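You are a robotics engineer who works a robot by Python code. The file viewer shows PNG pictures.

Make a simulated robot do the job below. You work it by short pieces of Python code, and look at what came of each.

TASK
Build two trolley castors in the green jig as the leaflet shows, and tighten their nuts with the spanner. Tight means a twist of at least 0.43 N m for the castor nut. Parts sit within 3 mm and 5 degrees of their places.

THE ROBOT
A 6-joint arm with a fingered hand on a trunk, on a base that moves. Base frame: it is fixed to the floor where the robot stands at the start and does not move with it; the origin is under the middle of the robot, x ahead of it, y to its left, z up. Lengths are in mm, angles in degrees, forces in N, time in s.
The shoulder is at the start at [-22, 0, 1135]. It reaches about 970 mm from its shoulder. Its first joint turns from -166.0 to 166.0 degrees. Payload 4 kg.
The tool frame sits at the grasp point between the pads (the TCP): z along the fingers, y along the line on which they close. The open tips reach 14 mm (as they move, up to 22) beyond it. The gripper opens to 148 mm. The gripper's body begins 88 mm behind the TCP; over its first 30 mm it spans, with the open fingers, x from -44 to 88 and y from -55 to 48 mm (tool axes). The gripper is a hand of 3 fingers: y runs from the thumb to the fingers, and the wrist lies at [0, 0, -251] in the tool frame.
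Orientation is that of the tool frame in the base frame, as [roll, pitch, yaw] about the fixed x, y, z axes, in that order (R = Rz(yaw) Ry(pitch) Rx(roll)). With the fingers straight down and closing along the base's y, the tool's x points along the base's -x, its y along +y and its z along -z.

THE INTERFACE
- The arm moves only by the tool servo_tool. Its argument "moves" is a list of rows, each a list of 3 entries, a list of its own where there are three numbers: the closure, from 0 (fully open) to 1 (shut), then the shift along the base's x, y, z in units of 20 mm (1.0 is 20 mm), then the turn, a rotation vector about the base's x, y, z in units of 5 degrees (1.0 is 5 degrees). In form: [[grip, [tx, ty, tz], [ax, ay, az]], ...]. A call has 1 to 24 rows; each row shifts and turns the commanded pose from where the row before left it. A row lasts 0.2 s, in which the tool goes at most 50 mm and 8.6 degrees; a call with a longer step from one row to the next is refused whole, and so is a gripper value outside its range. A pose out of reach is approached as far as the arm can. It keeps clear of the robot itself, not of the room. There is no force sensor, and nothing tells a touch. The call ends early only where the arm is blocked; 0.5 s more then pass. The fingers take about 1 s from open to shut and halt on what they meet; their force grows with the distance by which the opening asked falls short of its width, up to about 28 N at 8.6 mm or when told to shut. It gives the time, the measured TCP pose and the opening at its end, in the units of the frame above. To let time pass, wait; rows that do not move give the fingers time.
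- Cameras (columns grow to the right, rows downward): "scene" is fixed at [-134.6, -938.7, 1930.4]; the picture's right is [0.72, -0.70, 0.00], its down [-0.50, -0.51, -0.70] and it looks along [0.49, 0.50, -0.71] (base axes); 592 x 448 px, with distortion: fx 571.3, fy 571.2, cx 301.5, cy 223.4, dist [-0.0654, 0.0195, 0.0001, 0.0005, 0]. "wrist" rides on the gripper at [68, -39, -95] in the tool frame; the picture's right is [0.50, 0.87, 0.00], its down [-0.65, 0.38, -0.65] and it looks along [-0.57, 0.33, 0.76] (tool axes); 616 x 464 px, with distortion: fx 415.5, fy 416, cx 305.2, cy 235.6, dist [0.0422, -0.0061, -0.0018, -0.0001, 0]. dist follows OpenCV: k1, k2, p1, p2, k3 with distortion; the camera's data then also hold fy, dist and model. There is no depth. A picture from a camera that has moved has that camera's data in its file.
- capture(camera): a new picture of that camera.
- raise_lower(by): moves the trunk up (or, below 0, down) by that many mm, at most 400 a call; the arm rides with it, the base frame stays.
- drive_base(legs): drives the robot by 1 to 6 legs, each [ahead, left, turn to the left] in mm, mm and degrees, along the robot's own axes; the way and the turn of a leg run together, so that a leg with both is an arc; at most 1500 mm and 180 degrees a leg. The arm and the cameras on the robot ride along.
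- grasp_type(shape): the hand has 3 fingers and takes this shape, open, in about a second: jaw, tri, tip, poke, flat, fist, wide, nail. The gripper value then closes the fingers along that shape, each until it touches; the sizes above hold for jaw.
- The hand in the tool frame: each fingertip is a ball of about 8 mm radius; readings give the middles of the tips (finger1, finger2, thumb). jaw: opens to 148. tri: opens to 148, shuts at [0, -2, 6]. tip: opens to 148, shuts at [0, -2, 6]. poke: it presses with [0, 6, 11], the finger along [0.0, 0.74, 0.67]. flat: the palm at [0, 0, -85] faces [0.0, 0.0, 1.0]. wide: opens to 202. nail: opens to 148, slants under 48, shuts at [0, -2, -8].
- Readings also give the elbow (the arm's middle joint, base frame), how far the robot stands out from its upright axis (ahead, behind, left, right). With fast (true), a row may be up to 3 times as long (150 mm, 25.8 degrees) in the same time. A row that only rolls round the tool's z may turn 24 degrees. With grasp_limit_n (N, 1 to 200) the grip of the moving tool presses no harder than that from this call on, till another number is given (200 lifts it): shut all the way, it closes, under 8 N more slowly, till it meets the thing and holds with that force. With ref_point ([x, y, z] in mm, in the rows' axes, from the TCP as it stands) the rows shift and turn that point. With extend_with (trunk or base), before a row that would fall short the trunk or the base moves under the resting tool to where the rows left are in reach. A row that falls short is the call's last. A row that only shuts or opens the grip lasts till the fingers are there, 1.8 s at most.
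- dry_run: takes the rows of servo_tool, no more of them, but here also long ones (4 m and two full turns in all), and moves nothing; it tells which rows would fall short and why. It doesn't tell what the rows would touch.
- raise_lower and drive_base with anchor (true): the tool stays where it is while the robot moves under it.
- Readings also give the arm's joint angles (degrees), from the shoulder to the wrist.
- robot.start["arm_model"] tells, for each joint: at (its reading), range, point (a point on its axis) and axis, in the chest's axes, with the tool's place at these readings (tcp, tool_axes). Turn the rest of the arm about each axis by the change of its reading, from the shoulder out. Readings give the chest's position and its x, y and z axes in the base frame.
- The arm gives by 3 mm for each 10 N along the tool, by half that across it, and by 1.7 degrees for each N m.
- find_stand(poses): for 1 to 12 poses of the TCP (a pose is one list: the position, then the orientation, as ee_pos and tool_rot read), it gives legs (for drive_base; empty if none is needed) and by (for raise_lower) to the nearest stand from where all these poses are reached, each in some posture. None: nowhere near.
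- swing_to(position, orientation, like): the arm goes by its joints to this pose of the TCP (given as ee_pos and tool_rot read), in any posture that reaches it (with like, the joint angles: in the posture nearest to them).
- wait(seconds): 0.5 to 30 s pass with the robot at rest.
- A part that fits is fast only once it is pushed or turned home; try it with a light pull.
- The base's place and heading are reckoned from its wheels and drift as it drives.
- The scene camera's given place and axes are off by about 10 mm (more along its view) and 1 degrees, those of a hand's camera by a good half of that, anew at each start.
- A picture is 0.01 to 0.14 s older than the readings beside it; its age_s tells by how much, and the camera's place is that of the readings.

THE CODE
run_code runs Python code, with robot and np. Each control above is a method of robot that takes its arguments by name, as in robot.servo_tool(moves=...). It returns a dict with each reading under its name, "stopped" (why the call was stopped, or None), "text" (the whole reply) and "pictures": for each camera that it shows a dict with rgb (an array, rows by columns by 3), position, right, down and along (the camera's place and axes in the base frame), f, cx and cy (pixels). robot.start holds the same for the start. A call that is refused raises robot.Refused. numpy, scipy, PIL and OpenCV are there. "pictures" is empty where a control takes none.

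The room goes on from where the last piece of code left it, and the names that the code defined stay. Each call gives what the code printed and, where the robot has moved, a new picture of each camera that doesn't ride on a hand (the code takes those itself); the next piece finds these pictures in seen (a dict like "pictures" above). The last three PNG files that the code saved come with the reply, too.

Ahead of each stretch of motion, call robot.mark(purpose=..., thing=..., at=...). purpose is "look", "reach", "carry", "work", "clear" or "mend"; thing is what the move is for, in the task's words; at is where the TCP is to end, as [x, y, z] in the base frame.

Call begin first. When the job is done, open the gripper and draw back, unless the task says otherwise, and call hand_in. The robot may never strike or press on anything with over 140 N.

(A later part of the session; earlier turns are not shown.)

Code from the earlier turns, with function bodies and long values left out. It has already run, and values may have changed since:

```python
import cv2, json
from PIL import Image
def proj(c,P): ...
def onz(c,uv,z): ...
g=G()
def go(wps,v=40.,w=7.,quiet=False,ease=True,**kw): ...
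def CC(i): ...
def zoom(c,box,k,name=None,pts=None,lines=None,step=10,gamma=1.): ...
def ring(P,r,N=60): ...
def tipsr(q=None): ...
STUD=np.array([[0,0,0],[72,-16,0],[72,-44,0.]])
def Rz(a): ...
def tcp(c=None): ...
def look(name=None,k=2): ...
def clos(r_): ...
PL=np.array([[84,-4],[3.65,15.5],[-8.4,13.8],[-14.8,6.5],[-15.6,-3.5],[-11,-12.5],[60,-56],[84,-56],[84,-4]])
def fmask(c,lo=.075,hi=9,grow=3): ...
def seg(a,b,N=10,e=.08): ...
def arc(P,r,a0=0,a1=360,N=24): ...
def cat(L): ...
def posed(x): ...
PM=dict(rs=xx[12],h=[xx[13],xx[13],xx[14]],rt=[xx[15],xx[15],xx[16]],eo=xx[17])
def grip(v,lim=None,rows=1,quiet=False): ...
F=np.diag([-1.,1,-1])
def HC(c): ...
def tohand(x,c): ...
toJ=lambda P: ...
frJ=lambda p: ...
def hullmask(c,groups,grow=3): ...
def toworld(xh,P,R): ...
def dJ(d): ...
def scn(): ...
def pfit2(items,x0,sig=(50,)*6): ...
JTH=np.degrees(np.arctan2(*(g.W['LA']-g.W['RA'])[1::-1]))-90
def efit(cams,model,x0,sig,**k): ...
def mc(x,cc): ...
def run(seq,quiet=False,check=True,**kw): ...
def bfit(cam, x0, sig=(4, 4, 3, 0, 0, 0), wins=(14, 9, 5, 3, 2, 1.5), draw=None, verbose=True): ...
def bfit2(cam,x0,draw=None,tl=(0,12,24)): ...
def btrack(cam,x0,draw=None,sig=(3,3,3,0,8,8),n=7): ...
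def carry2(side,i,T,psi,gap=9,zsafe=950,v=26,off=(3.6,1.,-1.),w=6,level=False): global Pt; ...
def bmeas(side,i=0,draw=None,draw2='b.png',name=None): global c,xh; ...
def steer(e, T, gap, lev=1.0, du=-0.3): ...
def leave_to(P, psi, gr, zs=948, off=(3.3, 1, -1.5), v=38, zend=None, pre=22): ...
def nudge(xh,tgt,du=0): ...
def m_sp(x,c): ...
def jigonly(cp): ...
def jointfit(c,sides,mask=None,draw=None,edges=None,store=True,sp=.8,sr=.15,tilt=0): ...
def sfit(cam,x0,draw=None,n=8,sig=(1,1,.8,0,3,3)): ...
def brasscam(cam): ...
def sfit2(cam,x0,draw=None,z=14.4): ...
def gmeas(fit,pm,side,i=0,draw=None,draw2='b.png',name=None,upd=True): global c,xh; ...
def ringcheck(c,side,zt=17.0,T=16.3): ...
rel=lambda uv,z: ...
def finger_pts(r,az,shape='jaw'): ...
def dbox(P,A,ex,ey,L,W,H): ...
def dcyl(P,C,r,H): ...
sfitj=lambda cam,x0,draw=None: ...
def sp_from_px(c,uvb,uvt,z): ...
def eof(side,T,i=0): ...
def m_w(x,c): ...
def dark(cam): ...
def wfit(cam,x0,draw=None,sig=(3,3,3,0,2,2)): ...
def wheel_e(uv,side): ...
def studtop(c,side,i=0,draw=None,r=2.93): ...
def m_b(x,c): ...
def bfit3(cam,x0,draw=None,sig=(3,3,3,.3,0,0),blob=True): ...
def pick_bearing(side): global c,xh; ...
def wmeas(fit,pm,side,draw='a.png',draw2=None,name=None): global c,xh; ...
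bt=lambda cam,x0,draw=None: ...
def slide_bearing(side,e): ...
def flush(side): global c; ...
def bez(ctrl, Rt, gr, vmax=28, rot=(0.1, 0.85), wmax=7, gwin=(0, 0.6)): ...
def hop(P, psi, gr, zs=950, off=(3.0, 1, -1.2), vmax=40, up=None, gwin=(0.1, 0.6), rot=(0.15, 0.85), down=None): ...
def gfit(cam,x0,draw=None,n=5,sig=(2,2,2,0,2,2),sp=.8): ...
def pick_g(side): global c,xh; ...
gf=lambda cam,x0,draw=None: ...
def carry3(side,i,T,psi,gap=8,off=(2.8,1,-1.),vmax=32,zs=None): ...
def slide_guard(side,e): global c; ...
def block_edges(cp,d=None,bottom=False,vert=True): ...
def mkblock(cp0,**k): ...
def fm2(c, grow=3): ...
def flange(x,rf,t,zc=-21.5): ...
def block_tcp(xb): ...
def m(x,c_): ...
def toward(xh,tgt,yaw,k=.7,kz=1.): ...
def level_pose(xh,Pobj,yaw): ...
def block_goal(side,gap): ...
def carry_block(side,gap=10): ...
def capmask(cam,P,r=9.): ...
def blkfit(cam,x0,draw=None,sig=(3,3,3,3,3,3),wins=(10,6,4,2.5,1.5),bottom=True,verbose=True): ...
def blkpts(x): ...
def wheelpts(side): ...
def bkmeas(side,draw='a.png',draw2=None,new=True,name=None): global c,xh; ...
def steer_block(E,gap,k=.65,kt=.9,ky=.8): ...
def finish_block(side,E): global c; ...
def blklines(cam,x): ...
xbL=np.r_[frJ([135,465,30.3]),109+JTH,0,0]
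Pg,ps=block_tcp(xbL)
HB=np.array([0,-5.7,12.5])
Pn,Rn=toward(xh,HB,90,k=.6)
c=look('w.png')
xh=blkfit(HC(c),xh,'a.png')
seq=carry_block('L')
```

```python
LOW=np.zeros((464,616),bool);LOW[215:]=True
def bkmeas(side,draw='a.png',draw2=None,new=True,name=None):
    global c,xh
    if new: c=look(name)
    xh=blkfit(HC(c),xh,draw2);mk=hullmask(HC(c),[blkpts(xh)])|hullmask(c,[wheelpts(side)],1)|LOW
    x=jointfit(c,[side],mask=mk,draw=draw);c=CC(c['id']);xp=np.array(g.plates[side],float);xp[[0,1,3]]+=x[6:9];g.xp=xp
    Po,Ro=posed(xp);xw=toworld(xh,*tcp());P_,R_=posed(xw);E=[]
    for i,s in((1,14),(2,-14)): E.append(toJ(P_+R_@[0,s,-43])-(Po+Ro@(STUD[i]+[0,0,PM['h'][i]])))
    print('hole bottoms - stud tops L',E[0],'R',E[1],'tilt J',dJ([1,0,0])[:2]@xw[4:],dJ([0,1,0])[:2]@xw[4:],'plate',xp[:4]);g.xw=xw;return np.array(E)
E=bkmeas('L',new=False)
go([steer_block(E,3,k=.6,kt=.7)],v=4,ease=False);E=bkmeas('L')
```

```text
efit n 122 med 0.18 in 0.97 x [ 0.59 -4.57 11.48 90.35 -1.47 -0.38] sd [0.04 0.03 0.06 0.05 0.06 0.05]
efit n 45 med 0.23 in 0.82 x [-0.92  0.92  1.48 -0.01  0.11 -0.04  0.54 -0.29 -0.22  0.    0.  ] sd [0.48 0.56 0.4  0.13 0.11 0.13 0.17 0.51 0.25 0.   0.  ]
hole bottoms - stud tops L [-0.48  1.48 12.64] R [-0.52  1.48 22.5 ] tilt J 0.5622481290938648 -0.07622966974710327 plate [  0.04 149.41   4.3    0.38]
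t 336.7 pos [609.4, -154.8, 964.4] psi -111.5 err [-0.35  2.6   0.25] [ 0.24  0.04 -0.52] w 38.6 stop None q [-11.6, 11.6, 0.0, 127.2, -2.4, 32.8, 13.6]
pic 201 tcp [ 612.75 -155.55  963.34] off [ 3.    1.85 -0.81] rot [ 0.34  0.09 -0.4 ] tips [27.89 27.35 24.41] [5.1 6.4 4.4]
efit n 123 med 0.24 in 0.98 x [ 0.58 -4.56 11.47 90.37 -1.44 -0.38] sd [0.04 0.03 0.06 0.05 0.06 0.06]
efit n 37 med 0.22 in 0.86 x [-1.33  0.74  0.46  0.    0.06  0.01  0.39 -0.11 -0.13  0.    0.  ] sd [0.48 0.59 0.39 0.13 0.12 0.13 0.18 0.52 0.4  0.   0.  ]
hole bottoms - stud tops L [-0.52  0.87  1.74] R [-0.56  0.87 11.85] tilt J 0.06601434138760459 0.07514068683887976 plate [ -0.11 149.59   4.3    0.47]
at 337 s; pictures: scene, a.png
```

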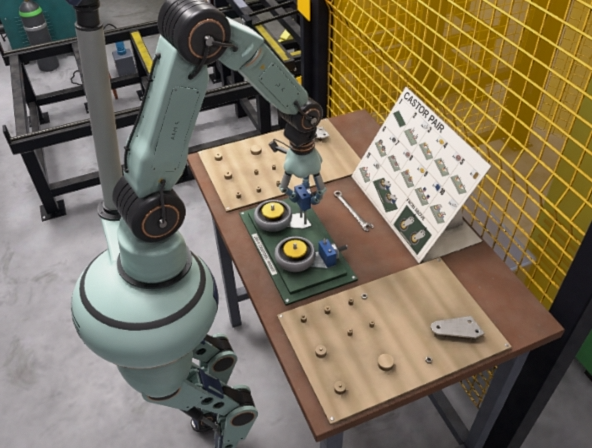

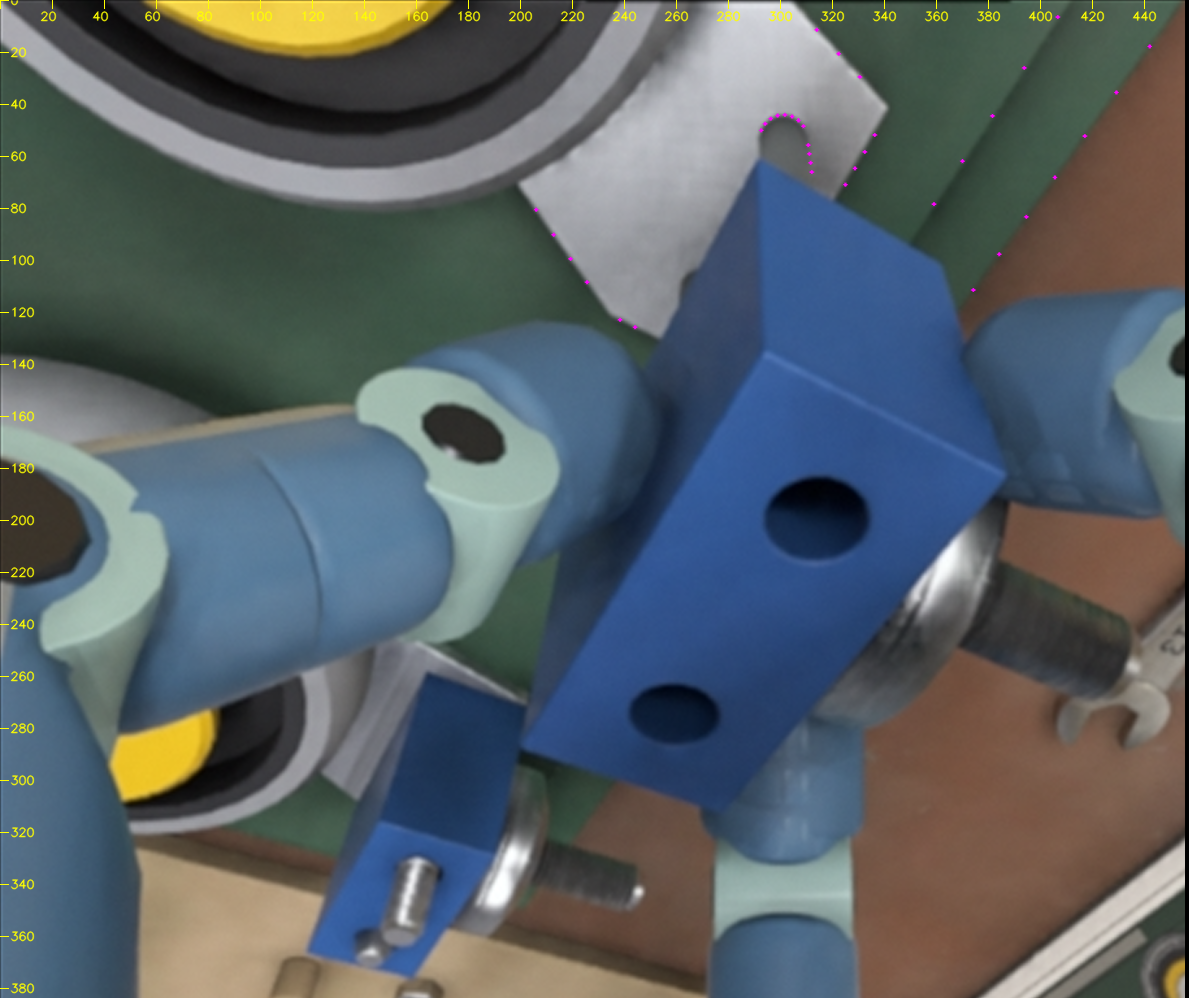

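```python
P1=g.P+dJ([.3,-.55,0]);z0=xh[2]
run([(P1+[0,0,-z],g.R,g.grip) for z in (.2,1.5,4,7.5)]);E=bkmeas('L')
assert E[0,2]<-4 and np.hypot(*E[0,:2])<1.5 and abs(xh[2]-z0)<1
go([steer_block(E,-17,k=.4,kt=.5,ky=.6)],v=3.5,ease=False);E=bkmeas('L')
assert E[0,2]<-15 and np.hypot(*E[1,:2])<1.6 and abs(xh[2]-z0)<1
finish_block('L',E)
xh=blkfit(HC(c),tohand(np.r_[block_goal('L',-57.4)[0],JTH,0,0],c));E=bkmeas('L',new=False)
```

```text
t 338.0 pos [610.7, -156.4, 956.3] psi -111.5 err [ 0.87  1.62 -0.35] [ 0.19  0.17 -0.52] w 38.6 stop None q [-11.3, 12.7, 0.0, 127.4, -2.4, 31.5, 13.4]
pic 202 tcp [ 611.88 -157.11  954.33] off [ 2.05  0.91 -2.32] rot [ 0.37 -0.   -0.42] tips [27.89 27.35 24.41] [5.1 6.4 4.4]
efit n 123 med 0.20 in 0.94 x [ 0.6  -4.81 11.38 90.33 -1.04 -0.37] sd [0.04 0.03 0.06 0.05 0.06 0.06]
efit n 35 med 0.22 in 0.86 x [-0.75  0.68  1.34 -0.03  0.05 -0.01  0.25 -0.35 -0.23  0.    0.  ] sd [0.44 0.55 0.37 0.12 0.11 0.13 0.16 0.47 0.38 0.   0.  ]
hole bottoms - stud tops L [ 0.1  -0.42 -6.45] R [ 0.08 -0.42  3.64] tilt J 0.10346020039886418 -0.4136451226029912 plate [ -0.25 149.35   4.3    0.37]
t 339.1 pos [610.1, -156.2, 943.4] psi -111.5 err [ 0.1   1.62 -2.71] [ 0.23 -0.1  -0.55] w 38.5 stop None q [-11.3, 14.2, 0.0, 127.6, -2.5, 29.8, 13.5]
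pic 203 tcp [ 612.04 -155.51  942.89] off [ 2.04  2.31 -3.22] rot [ 0.35 -0.18 -0.44] tips [27.89 27.35 24.41] [5.1 6.4 4.4]
efit n 121 med 0.19 in 0.97 x [ 0.68 -4.84 11.38 90.31 -0.9  -0.23] sd [0.04 0.03 0.06 0.05 0.05 0.06]
efit n 25 med 0.17 in 0.92 x [-0.19 -0.06  1.34 -0.1  -0.03  0.03  0.36  0.07  0.    0.    0.  ] sd [0.43 0.57 0.47 0.14 0.12 0.13 0.17 0.52 0.39 0.   0.  ]
hole bottoms - stud tops L [  0.57  -0.14 -17.78] R [ 0.44 -0.14 -7.71] tilt J 0.12954345009090704 -0.5967946701796049 plate [ -0.14 149.77   4.3    0.6 ]
t 340.7 pos [609.6, -156.2, 916.6] psi -110.9 err [-0.48  1.47 -1.3 ] [-0.13 -0.15 -0.07] w 38.7 stop None q [-11.4, 18.2, 0.0, 128.0, -3.8, 25.8, 14.3]
pic 204 tcp [ 612.4  -156.56  915.57] off [ 2.33  1.11 -2.34] rot [ 0.03 -0.21 -0.05] tips [27.89 27.35 24.41] [5.1 6.4 4.4]
efit n 121 med 0.19 in 0.93 x [ 0.66 -4.75 11.28 90.44 -0.92 -0.27] sd [0.04 0.03 0.06 0.05 0.06 0.05]
efit n 16 med 0.19 in 1.00 x [-0.33 -0.3   0.11 -0.03  0.02  0.03  0.05  0.22 -0.3   0.    0.  ] sd [0.39 0.56 0.66 0.14 0.13 0.13 0.6  0.51 0.31 0.   0.  ]
hole bottoms - stud tops L [  1.29  -1.25 -46.6 ] R [  1.63  -1.25 -36.3 ] tilt J -0.3351538848550368 -0.2719716729320406 plate [ -0.45 149.92   4.3    0.3 ]
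t 341.8 pos [614.0, -157.2, 917.8] psi -110.9 err [ 0.2   1.93 -0.1 ] [-0.04 -0.19 -0.07] w 45.0 stop None q [-11.3, 18.4, 0.0, 127.4, -3.7, 26.2, 14.2]
pic 205 tcp [ 614.05 -158.86  916.89] off [ 0.25  0.28 -1.01] rot [ 0.15 -0.12  0.02] tips [28.91 30.88 27.8 ] [4.4 5.3 5.4]
efit n 115 med 0.18 in 0.93 x [ 0.17 -7.63 -1.74 89.96 -1.08 -0.55] sd [0.04 0.03 0.07 0.06 0.06 0.06]
efit n 115 med 0.18 in 0.93 x [ 0.17 -7.62 -1.74 89.96 -1.08 -0.55] sd [0.04 0.03 0.07 0.06 0.06 0.06]
efit n 16 med 0.10 in 0.94 x [ 0.17  0.7  -0.33  0.08 -0.   -0.04 -0.09 -0.4  -0.1   0.    0.  ] sd [0.38 0.56 0.65 0.13 0.12 0.1  0.6  0.51 0.35 0.   0.  ]
hole bottoms - stud tops L [  1.02  -0.81 -58.93] R [  1.03  -0.81 -48.59] tilt J -0.4312033381563842 0.03343724198730329 plate [ -0.59 149.3    4.3    0.5 ]
at 342 s; pictures: scene, w.png, a.png
```

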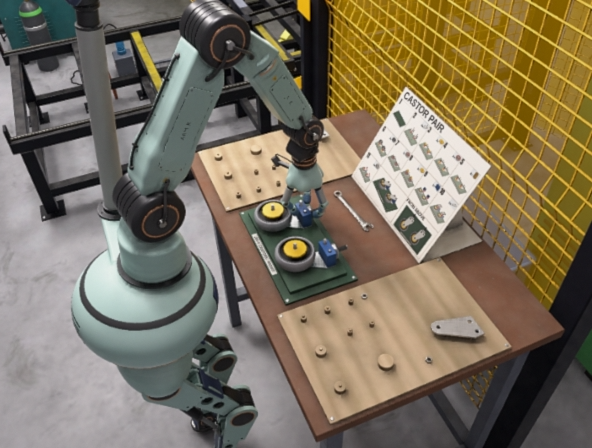

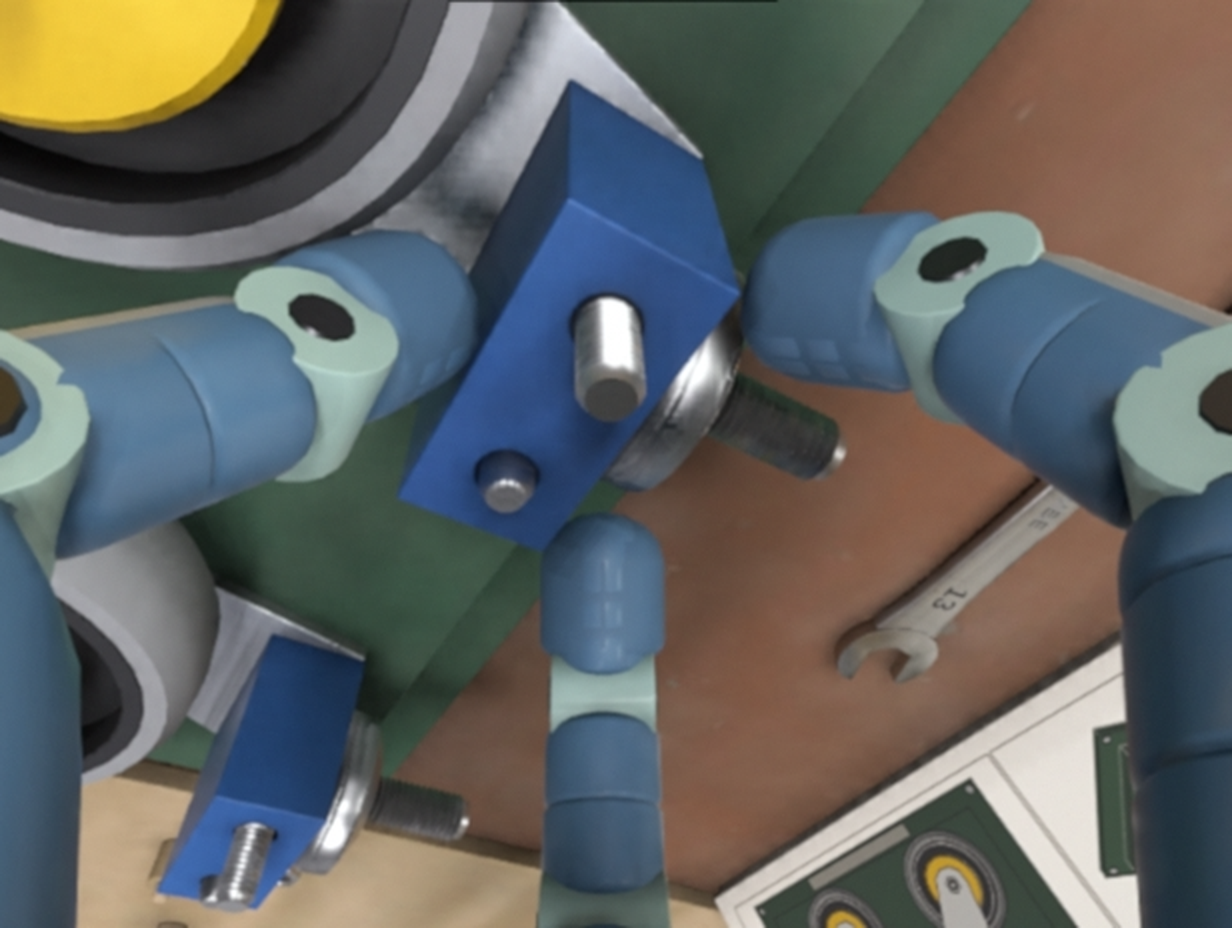

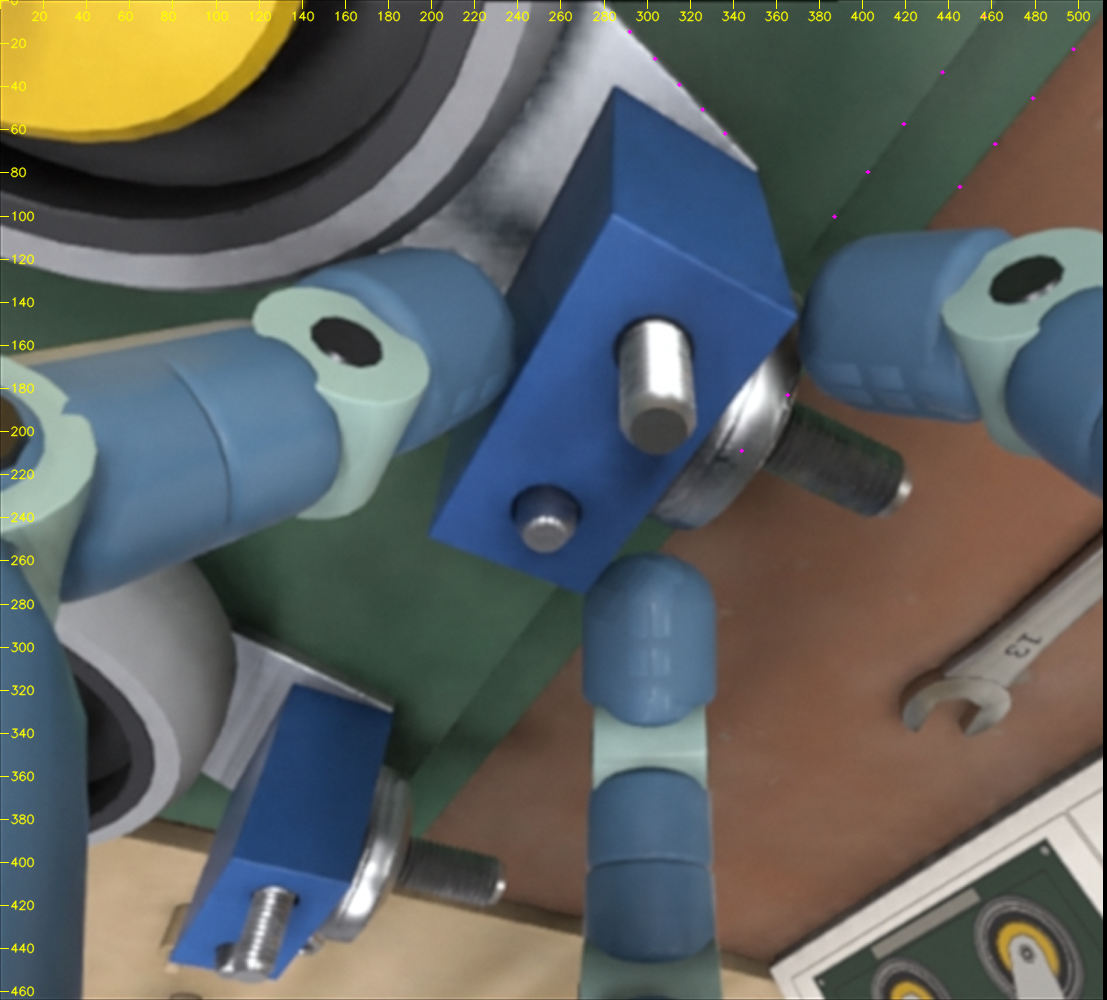

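```python
TP=dict(T=3.,r=4.5)
PLc=np.array(PL[:-1])
def tp_edges(cp,d=None,PLc=PLc,low=True):
    d=d or TP;Lz=[arc(s,d['r'],N=14) for s in STUD];n=len(PLc)
    for i in range(n):
        a,b=np.r_[PLc[i],0],np.r_[PLc[(i+1)%n],0];L=np.linalg.norm(b-a);t=(b-a)/L;nn=np.array([t[1],-t[0],0]);N=max(3,int(L/4));e=min(.2,2/L)
        Lz.append(seg(a,b,N,e))
        if low and (cp-a)@nn>25: Lz.append(seg(a-[0,0,d['T']],b-[0,0,d['T']],N,e))
    return cat(Lz)
def tpfit(cam,x0,draw=None,sig=(3,3,2,2,2,2),wins=(10,6,4,2.5,1.5),mask=None,verbose=True):
    P,R=posed(x0);cp0=R.T@(cam['position']-P)
    def m(x,c_):
        P,R=posed(x);p,T=tp_edges(cp0);return c_,P+p@R.T,T@R.T
    return efit([cam],m,x0,sig,wins=wins,masks=[fmask(cam,lo=.11) if mask is None else mask],draw=draw,verbose=verbose)
cc=CC(195);x0=pfit2([(cc,STUD[0],(188.5,263.5),1),(cc,STUD[1],(67,316),1),(cc,STUD[2],(9,288),1)],np.r_[frJ([210,488,7.8]),JTH,0,0],(20,20,1,10,.1,.1))
xtL=tpfit(cc,x0,'a.png',sig=(3,3,1,2,.2,.2));print(toJ(xtL[:3]),xtL[3]-JTH)
xtR=np.r_[frJ([209.7,-314.5,7.8]),JTH,0,0]
ims=[]
for i in (145,148,151,184):
    cc=CC(i);ims.append(zoom(cc,(140,200,480,464),2.3,step=20,lines=[proj(cc,posed(xtR)[0]+np.c_[PL,np.zeros(9)]@posed(xtR)[1].T)]))
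Image.fromarray(np.vstack([np.hstack(ims[:2]),np.hstack(ims[2:])])).save('b.png')
```

```text
pfit [868.14 134.9  876.59 -21.25  -0.01  -0.01] res [-0.3  0.2  0.6  0.3 -0.3 -0.5]
efit n 100 med 0.32 in 0.72 x [867.3  134.95 877.14 -21.5   -0.16  -0.19] sd [0.35 0.08 0.34 0.12 0.12 0.14]
[209.   484.88   8.47] -0.08766418100983486
at 342 s; pictures: a.png, b.png
```

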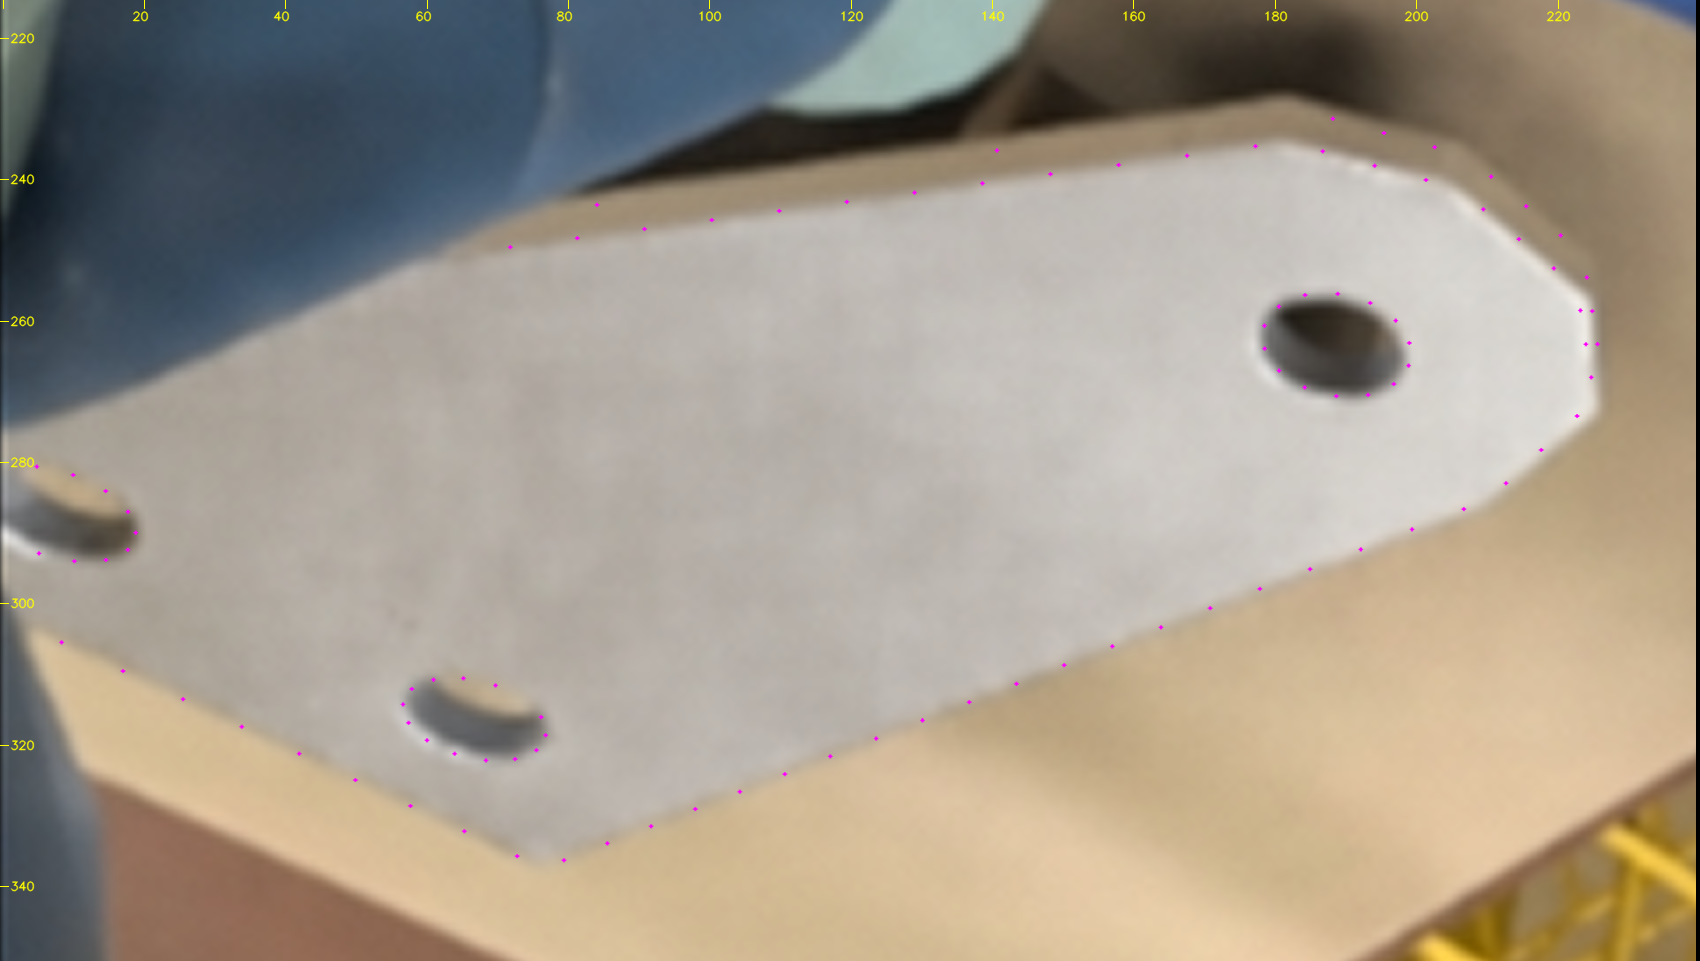

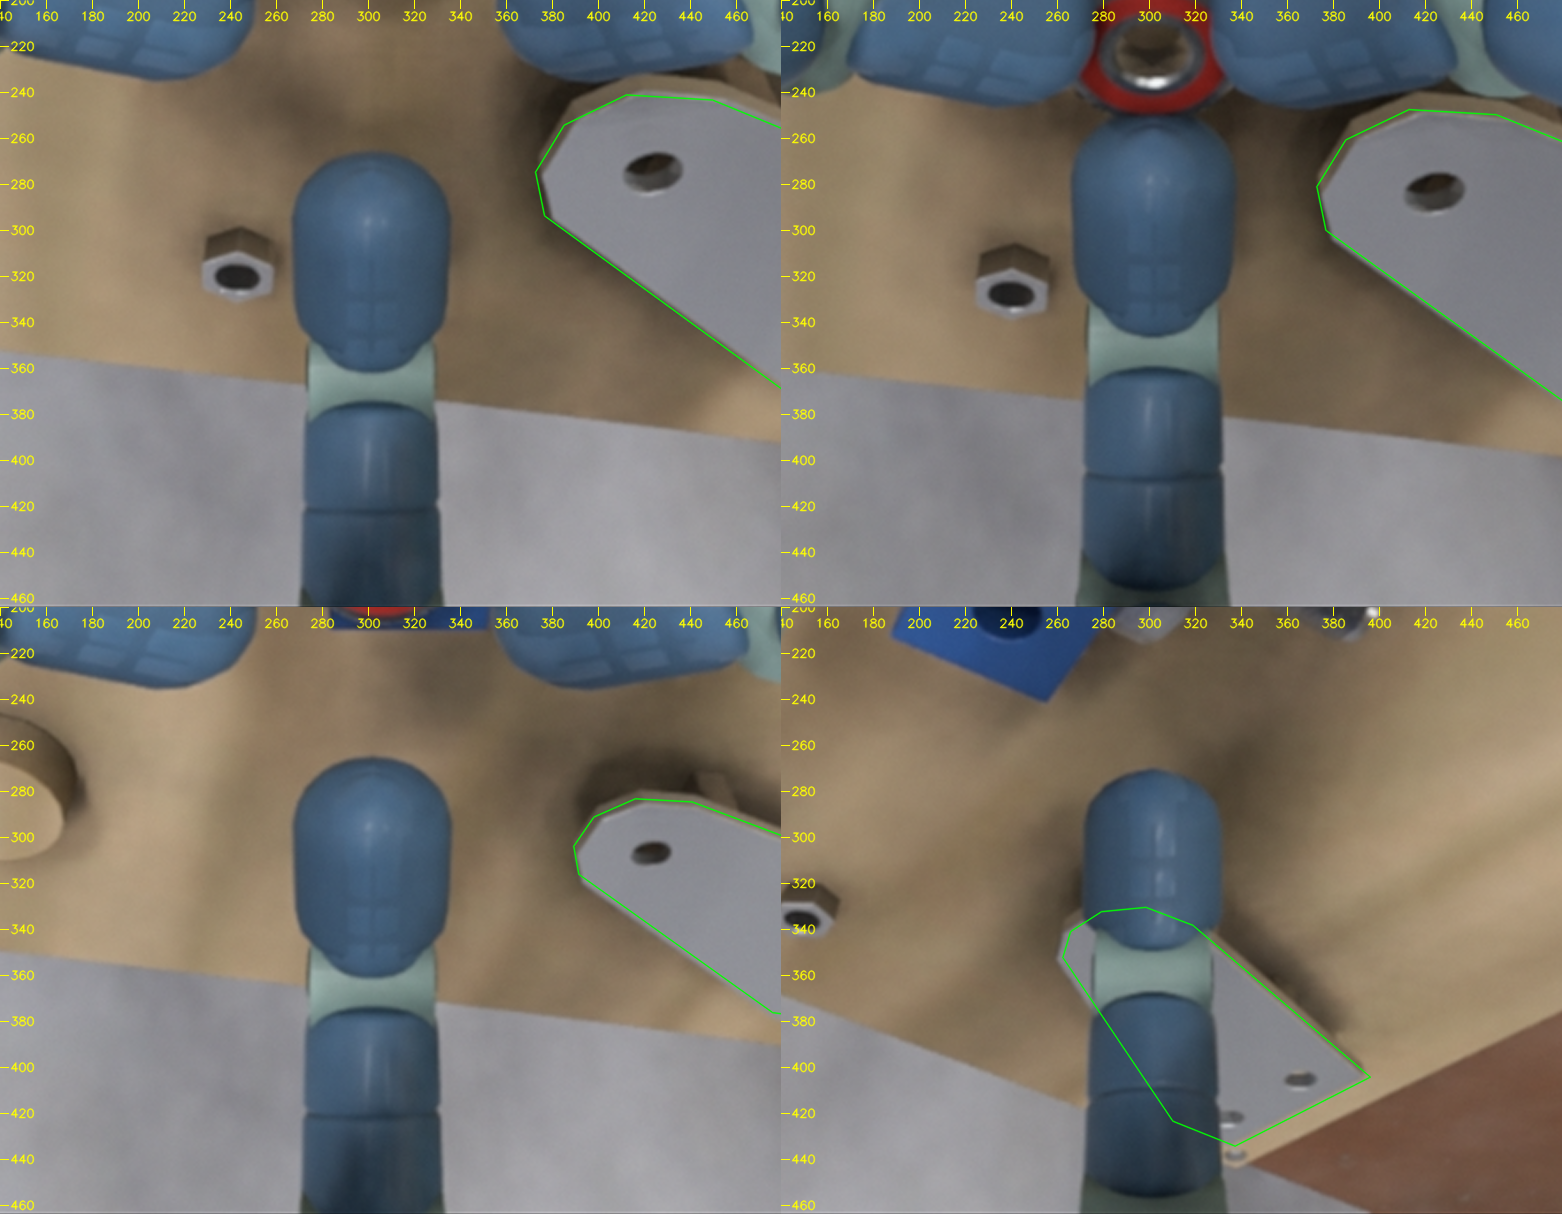

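```python
TP=dict(T=4.,r=4.4)
def edge_line(i):
    a,b=PL[i],PL[i+1];t=(b-a)/np.linalg.norm(b-a);n=np.array([t[1],-t[0]]);return n,n@a
def tri_grasp(th):
    A=[];B=[]
    for i,a in zip((7,0,5),(th,th+120,th+240)):
        n,d=edge_line(i);u=np.array([np.cos(np.radians(a)),np.sin(np.radians(a))]);A.append([*n,n@u]);B.append(d+7.3)
    return np.linalg.solve(A,B)
G_=tri_grasp(-21);print(G_)
x_,y_=PL[:-1].T;x2,y2=PL[1:].T;cr=x_*y2-x2*y_;print('area',cr.sum()/2,'com',((x_+x2)*cr).sum()/3/cr.sum(),((y_+y2)*cr).sum()/3/cr.sum())
ims=[];cam=HC(c)
for thumb in (219,99):
    yaw=-90-thumb;R=Rz(yaw);P=-R@np.r_[G_[:2],0]+[0,0,-5];im=np.full((464,616,3),40,np.uint8)
    def dr(Q,col): cv2.polylines(im,[proj(cam,P+np.array(Q,float)@R.T).round().astype(np.int32)],False,col,1,cv2.LINE_AA)
    z0=-4-3-14.4
    for zz in(z0,z0-43): dr([[60,-4,zz],[84,-4,zz],[84,-56,zz],[60,-56,zz],[60,-4,zz]],(80,120,255))
    for a,b in((60,-4),(84,-4),(84,-56),(60,-56)): dr([[a,b,z0],[a,b,z0-43]],(80,120,255))
    dr(ring([0,0,z0-7.6],41.6),(200,200,200));dr(ring([0,0,z0-.7],26.5),(255,255,0))
    for s in STUD[:2]: dr([s+[0,0,z0],s+[0,0,z0+14.4]],(255,0,0))
    dr(np.c_[PL,np.zeros(9)],(0,255,0))
    for s in STUD: dr(ring(s,4.5),(0,255,0))
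    for az in(30,150,-90):
        m=capmask(cam,finger_pts(G_[2],az),9.5);im[m]=(im[m]*.4+np.array([40,80,110])).astype(np.uint8)
    ims.append(cv2.resize(im,None,fx=1.4,fy=1.4))
Image.fromarray(np.hstack(ims)).save('a.png')
ims=[zoom(CC(186),(290,340,440,464),6,step=20),zoom(CC(196),(0,200,240,380),4.15,step=20)[:744]];Image.fromarray(np.hstack(ims)).save('b.png')
```

```text
[ 58.06 -24.01  35.61]
area 4517.255 com 40.457625058433344 -17.885275718697898
at 342 s; pictures: a.png, b.png
```

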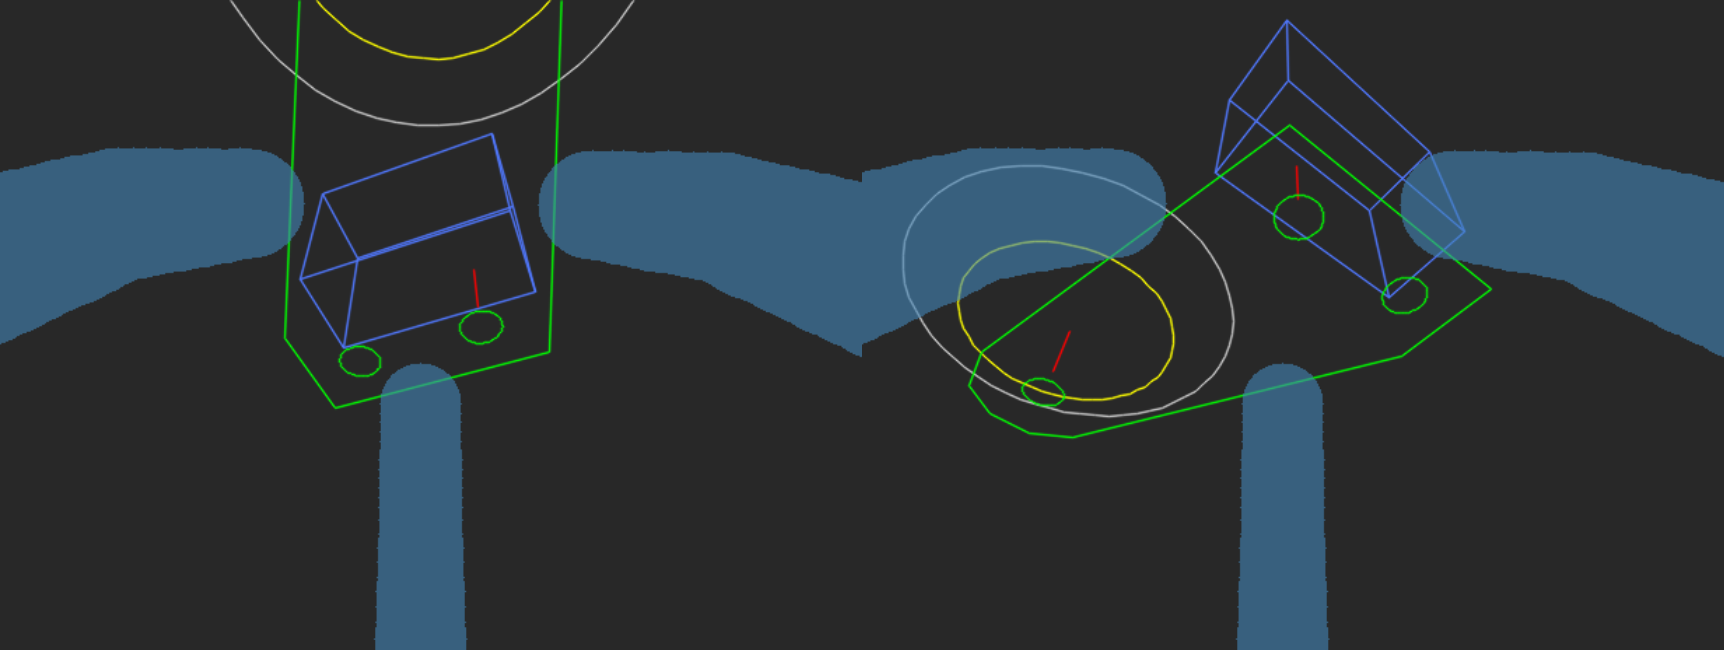

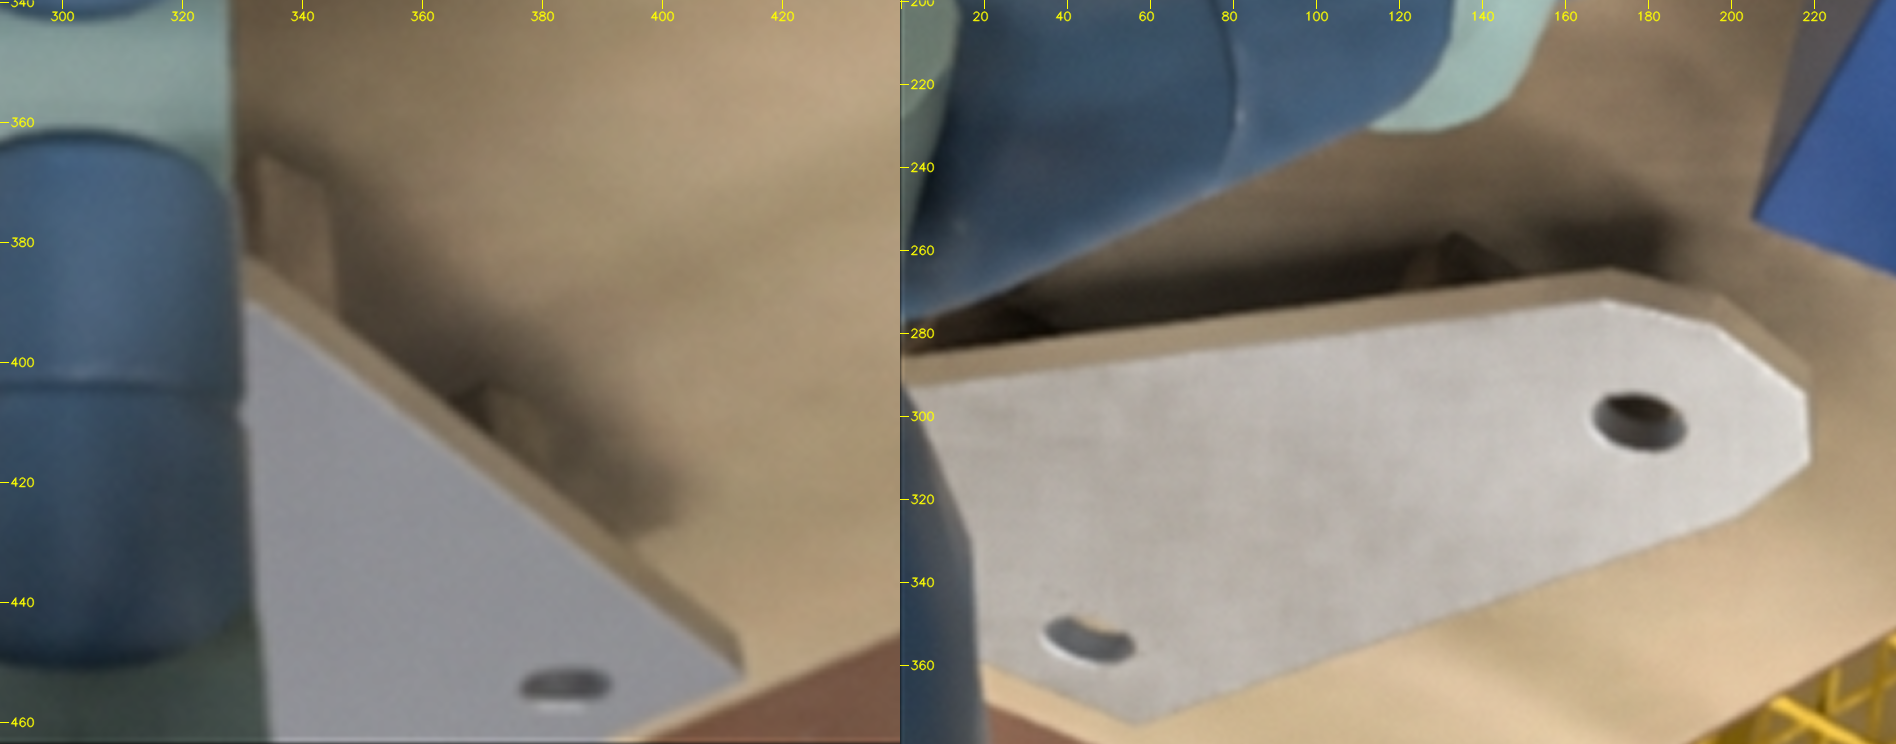

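```python
S=scn();print([toJ(onz(S,uv,849.7)) for uv in [(563,333),(372,110)]])
HY=-189.;HT=np.r_[(-Rz(HY)@np.r_[G_[:2],0])[:2],-5.0]
def tp_tcp(xt): psi=xt[3]-HY;return xt[:3]-Rz(psi)@HT,psi
Pg,ps=tp_tcp(xtR);print(Pg,ps,HT)
robot.mark(purpose='reach',thing='top plate (right castor)',at=[float(v) for v in Pg])
seq=hop(Pg+[0,0,26],ps,clos(44),zs=962,up=32,off=(1.5,1.5,-2.5),gwin=(.2,.8))
for p,R_,gr in seq: print(toJ(p+g.off).round(0),end=' ')
q=run(seq,grasp_limit_n=10)
c=look('w.png');xh=tpfit(HC(c),tohand(xtR,c),'a.png');print(toworld(xh,*tcp()))
```

```text
[array([ 472.46, -431.35,  -18.97]), array([500.18, 530.58, -18.97])]
[ 621.42 -653.06  881.47] 167.58945266760253 [ 53.59 -32.8   -5.  ]
[ 81. 120.  55.] [ 81. 120.  69.] [ 83. 117.  84.] [92. 94. 90.] [104.  64.  93.] [116.  34.  94.] [129.   3.  95.] [142. -28.  95.] [154. -59.  95.] [167. -91.  96.] [ 180. -122.   96.] [ 192. -153.   95.] [ 205. -184.   95.] [ 218. -215.   95.] [ 230. -246.   94.] [ 243. -277.   92.] [ 255. -307.   90.] [ 265. -333.   85.] [ 268. -339.   70.] [ 268. -339.   55.] [ 268. -339.   44.] [ 268. -339.   39.] t 346.5 pos [620.2, -653.3, 909.2] psi 167.3 err [ 0.28  1.26 -0.77] [ 0.22  0.05 -0.29] w 70.5 stop None q [34.4, 59.4, 0.0, 47.4, 4.4, 67.7, 45.4]
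pic 206 tcp [ 619.69 -654.07  908.58] off [-0.23  0.49 -1.4 ] rot [ 0.24  0.06 -0.15] tips [43.07 44.34 44.2 ] [6.1 6.5 5.6]
efit n 125 med 0.19 in 0.90 x [ 52.49 -33.04 -32.04 171.12   0.21   0.28] sd [0.05 0.05 0.1  0.06 0.15 0.18]
[ 575.61 -610.28  876.76  -21.44   -0.02   -0.17]
at 347 s; pictures: scene, w.png, a.png
```

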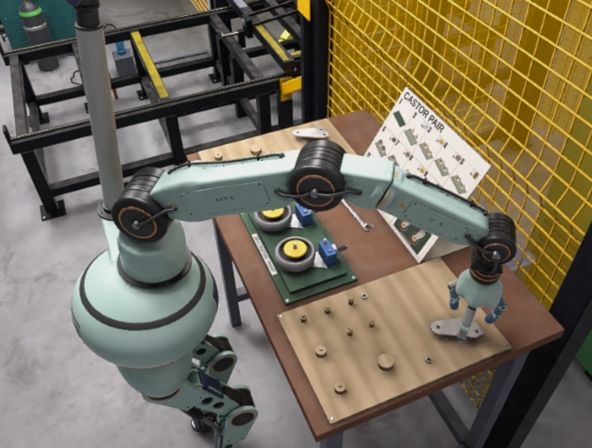

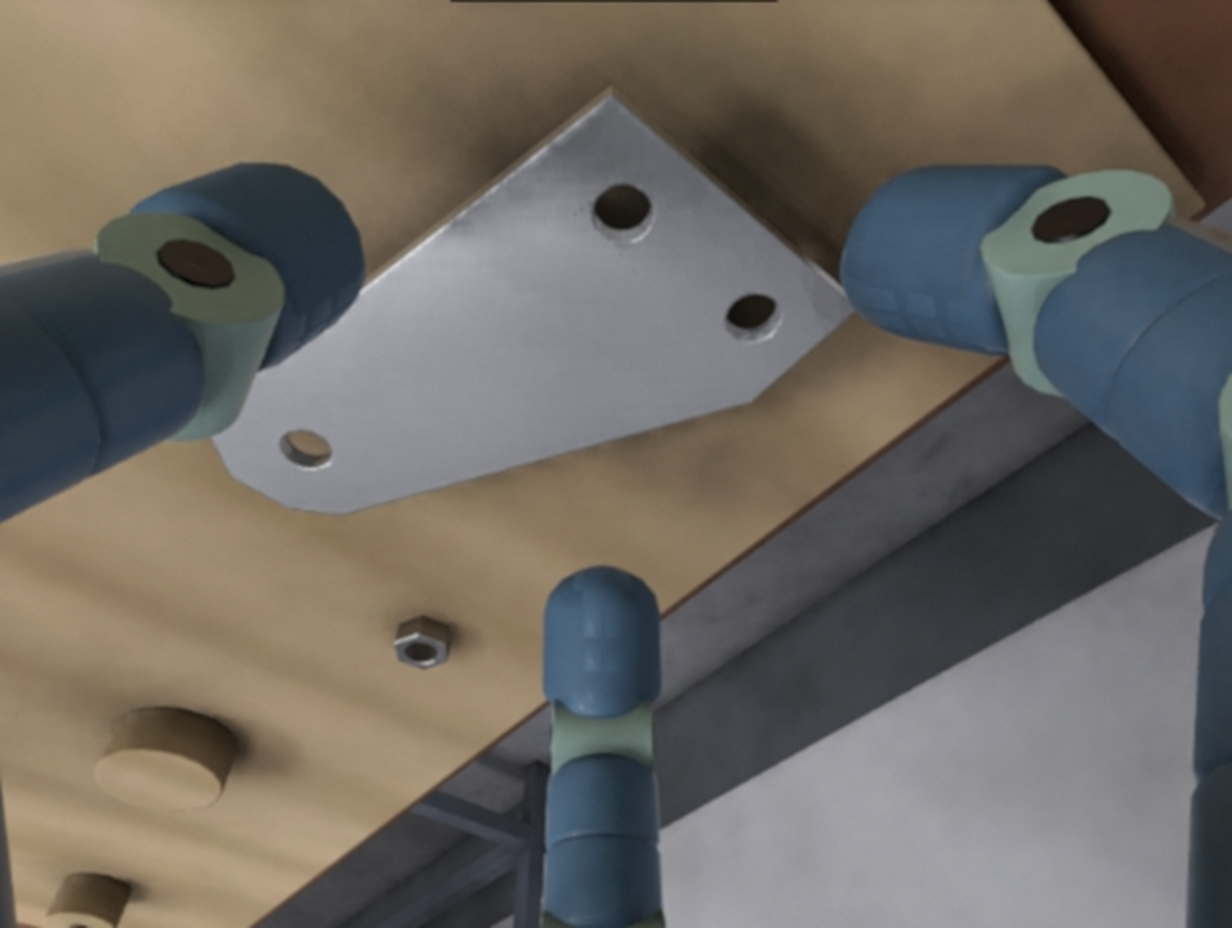

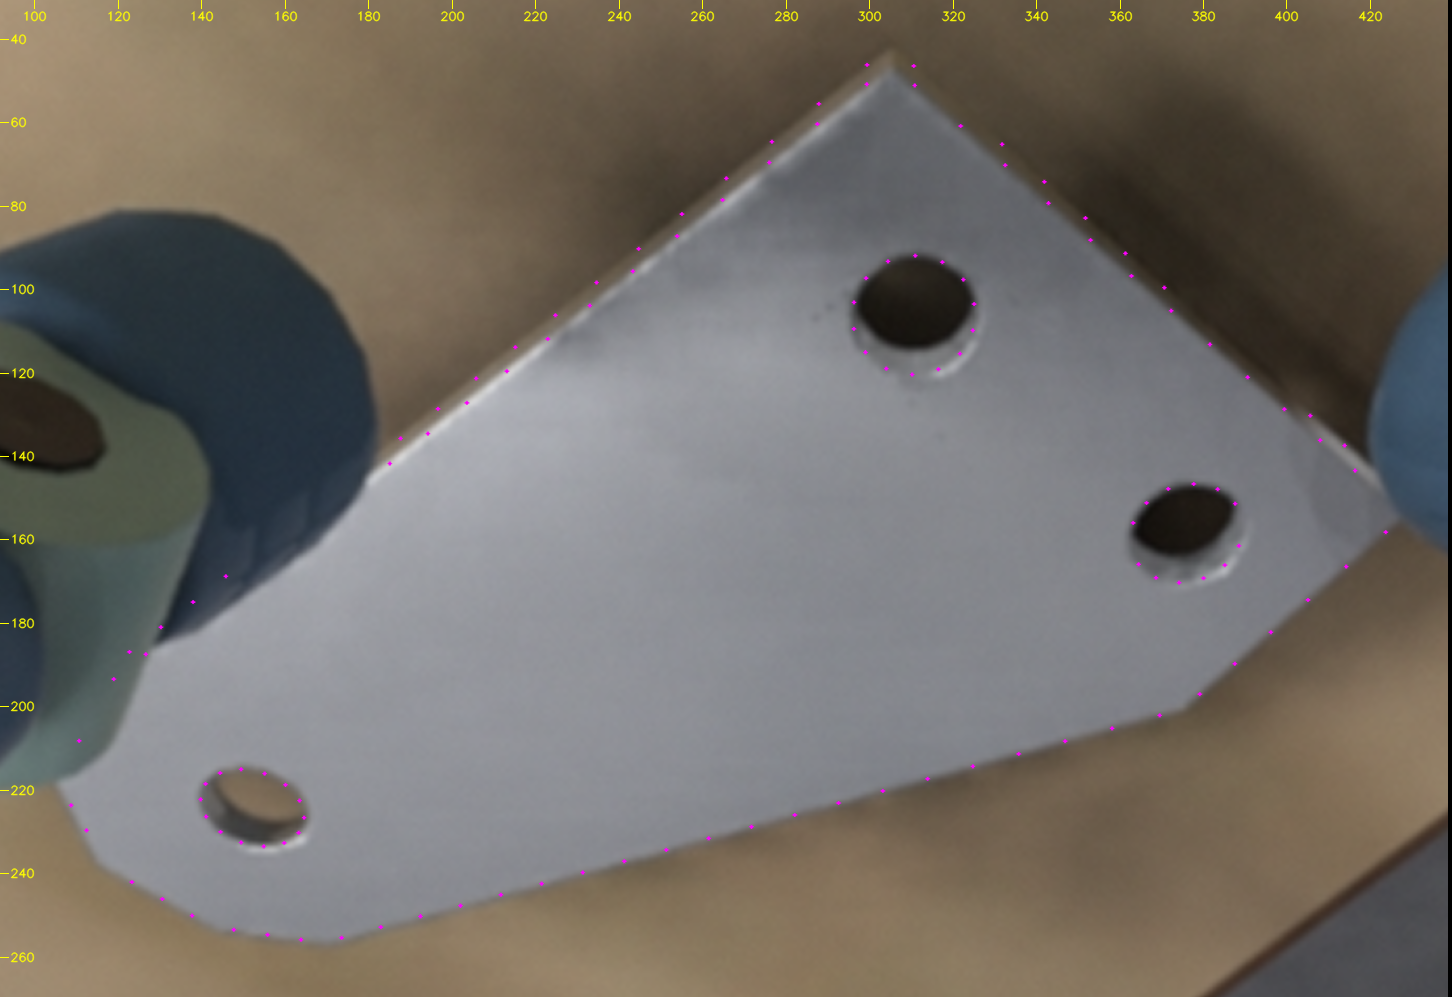

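```python
def gh(xh): P,R=posed(xh);return P+R@np.r_[G_[:2],0]
def tmask(cam):
    r=tipsr()[0];return capmask(cam,finger_pts(r[2],-90),11)|capmask(cam,finger_pts(r[1],150),11)|capmask(cam,finger_pts(r[0],30),11)
def tph(xh0,draw=None,name=None,**k):
    global c
    c=look(name);x=tpfit(HC(c),xh0,draw,mask=tmask(HC(c)),**k);print('grasp point in hand',gh(x),'yaw',x[3]-HY-360,'tilt',x[4:]);return x
def tp_toward(xh,z,k=.65,ky=.8):
    d=(gh(xh)-[0,0,z])*[k,k,1];return g.P+(g.R@F)@d,Rz((xh[3]-HY-360)*ky)@g.R
Pn,Rn=tp_toward(xh,-5.4)
go([(Pn+[0,0,10],Rn,g.grip),(Pn,Rn,clos(41))],v=8)
xh=tph(np.r_[HT,171,0,0],'a.png')
```

```text
t 348.1 pos [620.2, -654.5, 882.8] psi 167.3 err [-0.51  0.   -0.91] [ 0.22  0.05 -0.39] w 66.6 stop None q [34.2, 61.6, 0.0, 47.4, 4.4, 65.4, 45.4]
pic 207 tcp [ 622.03 -653.51  883.25] off [ 1.32  0.99 -0.46] rot [ 0.17  0.02 -0.32] tips [41.09 40.84 41.1 ] [6.3 6.3 6.1]
efit n 137 med 0.29 in 0.76 x [ 52.98 -32.59  -5.2  170.89   0.29   0.15] sd [0.05 0.04 0.08 0.06 0.13 0.16]
grasp point in hand [-0.54  0.31 -4.89] yaw -0.1149958171245089 tilt [0.29 0.15]
at 348 s; pictures: scene, a.png
```

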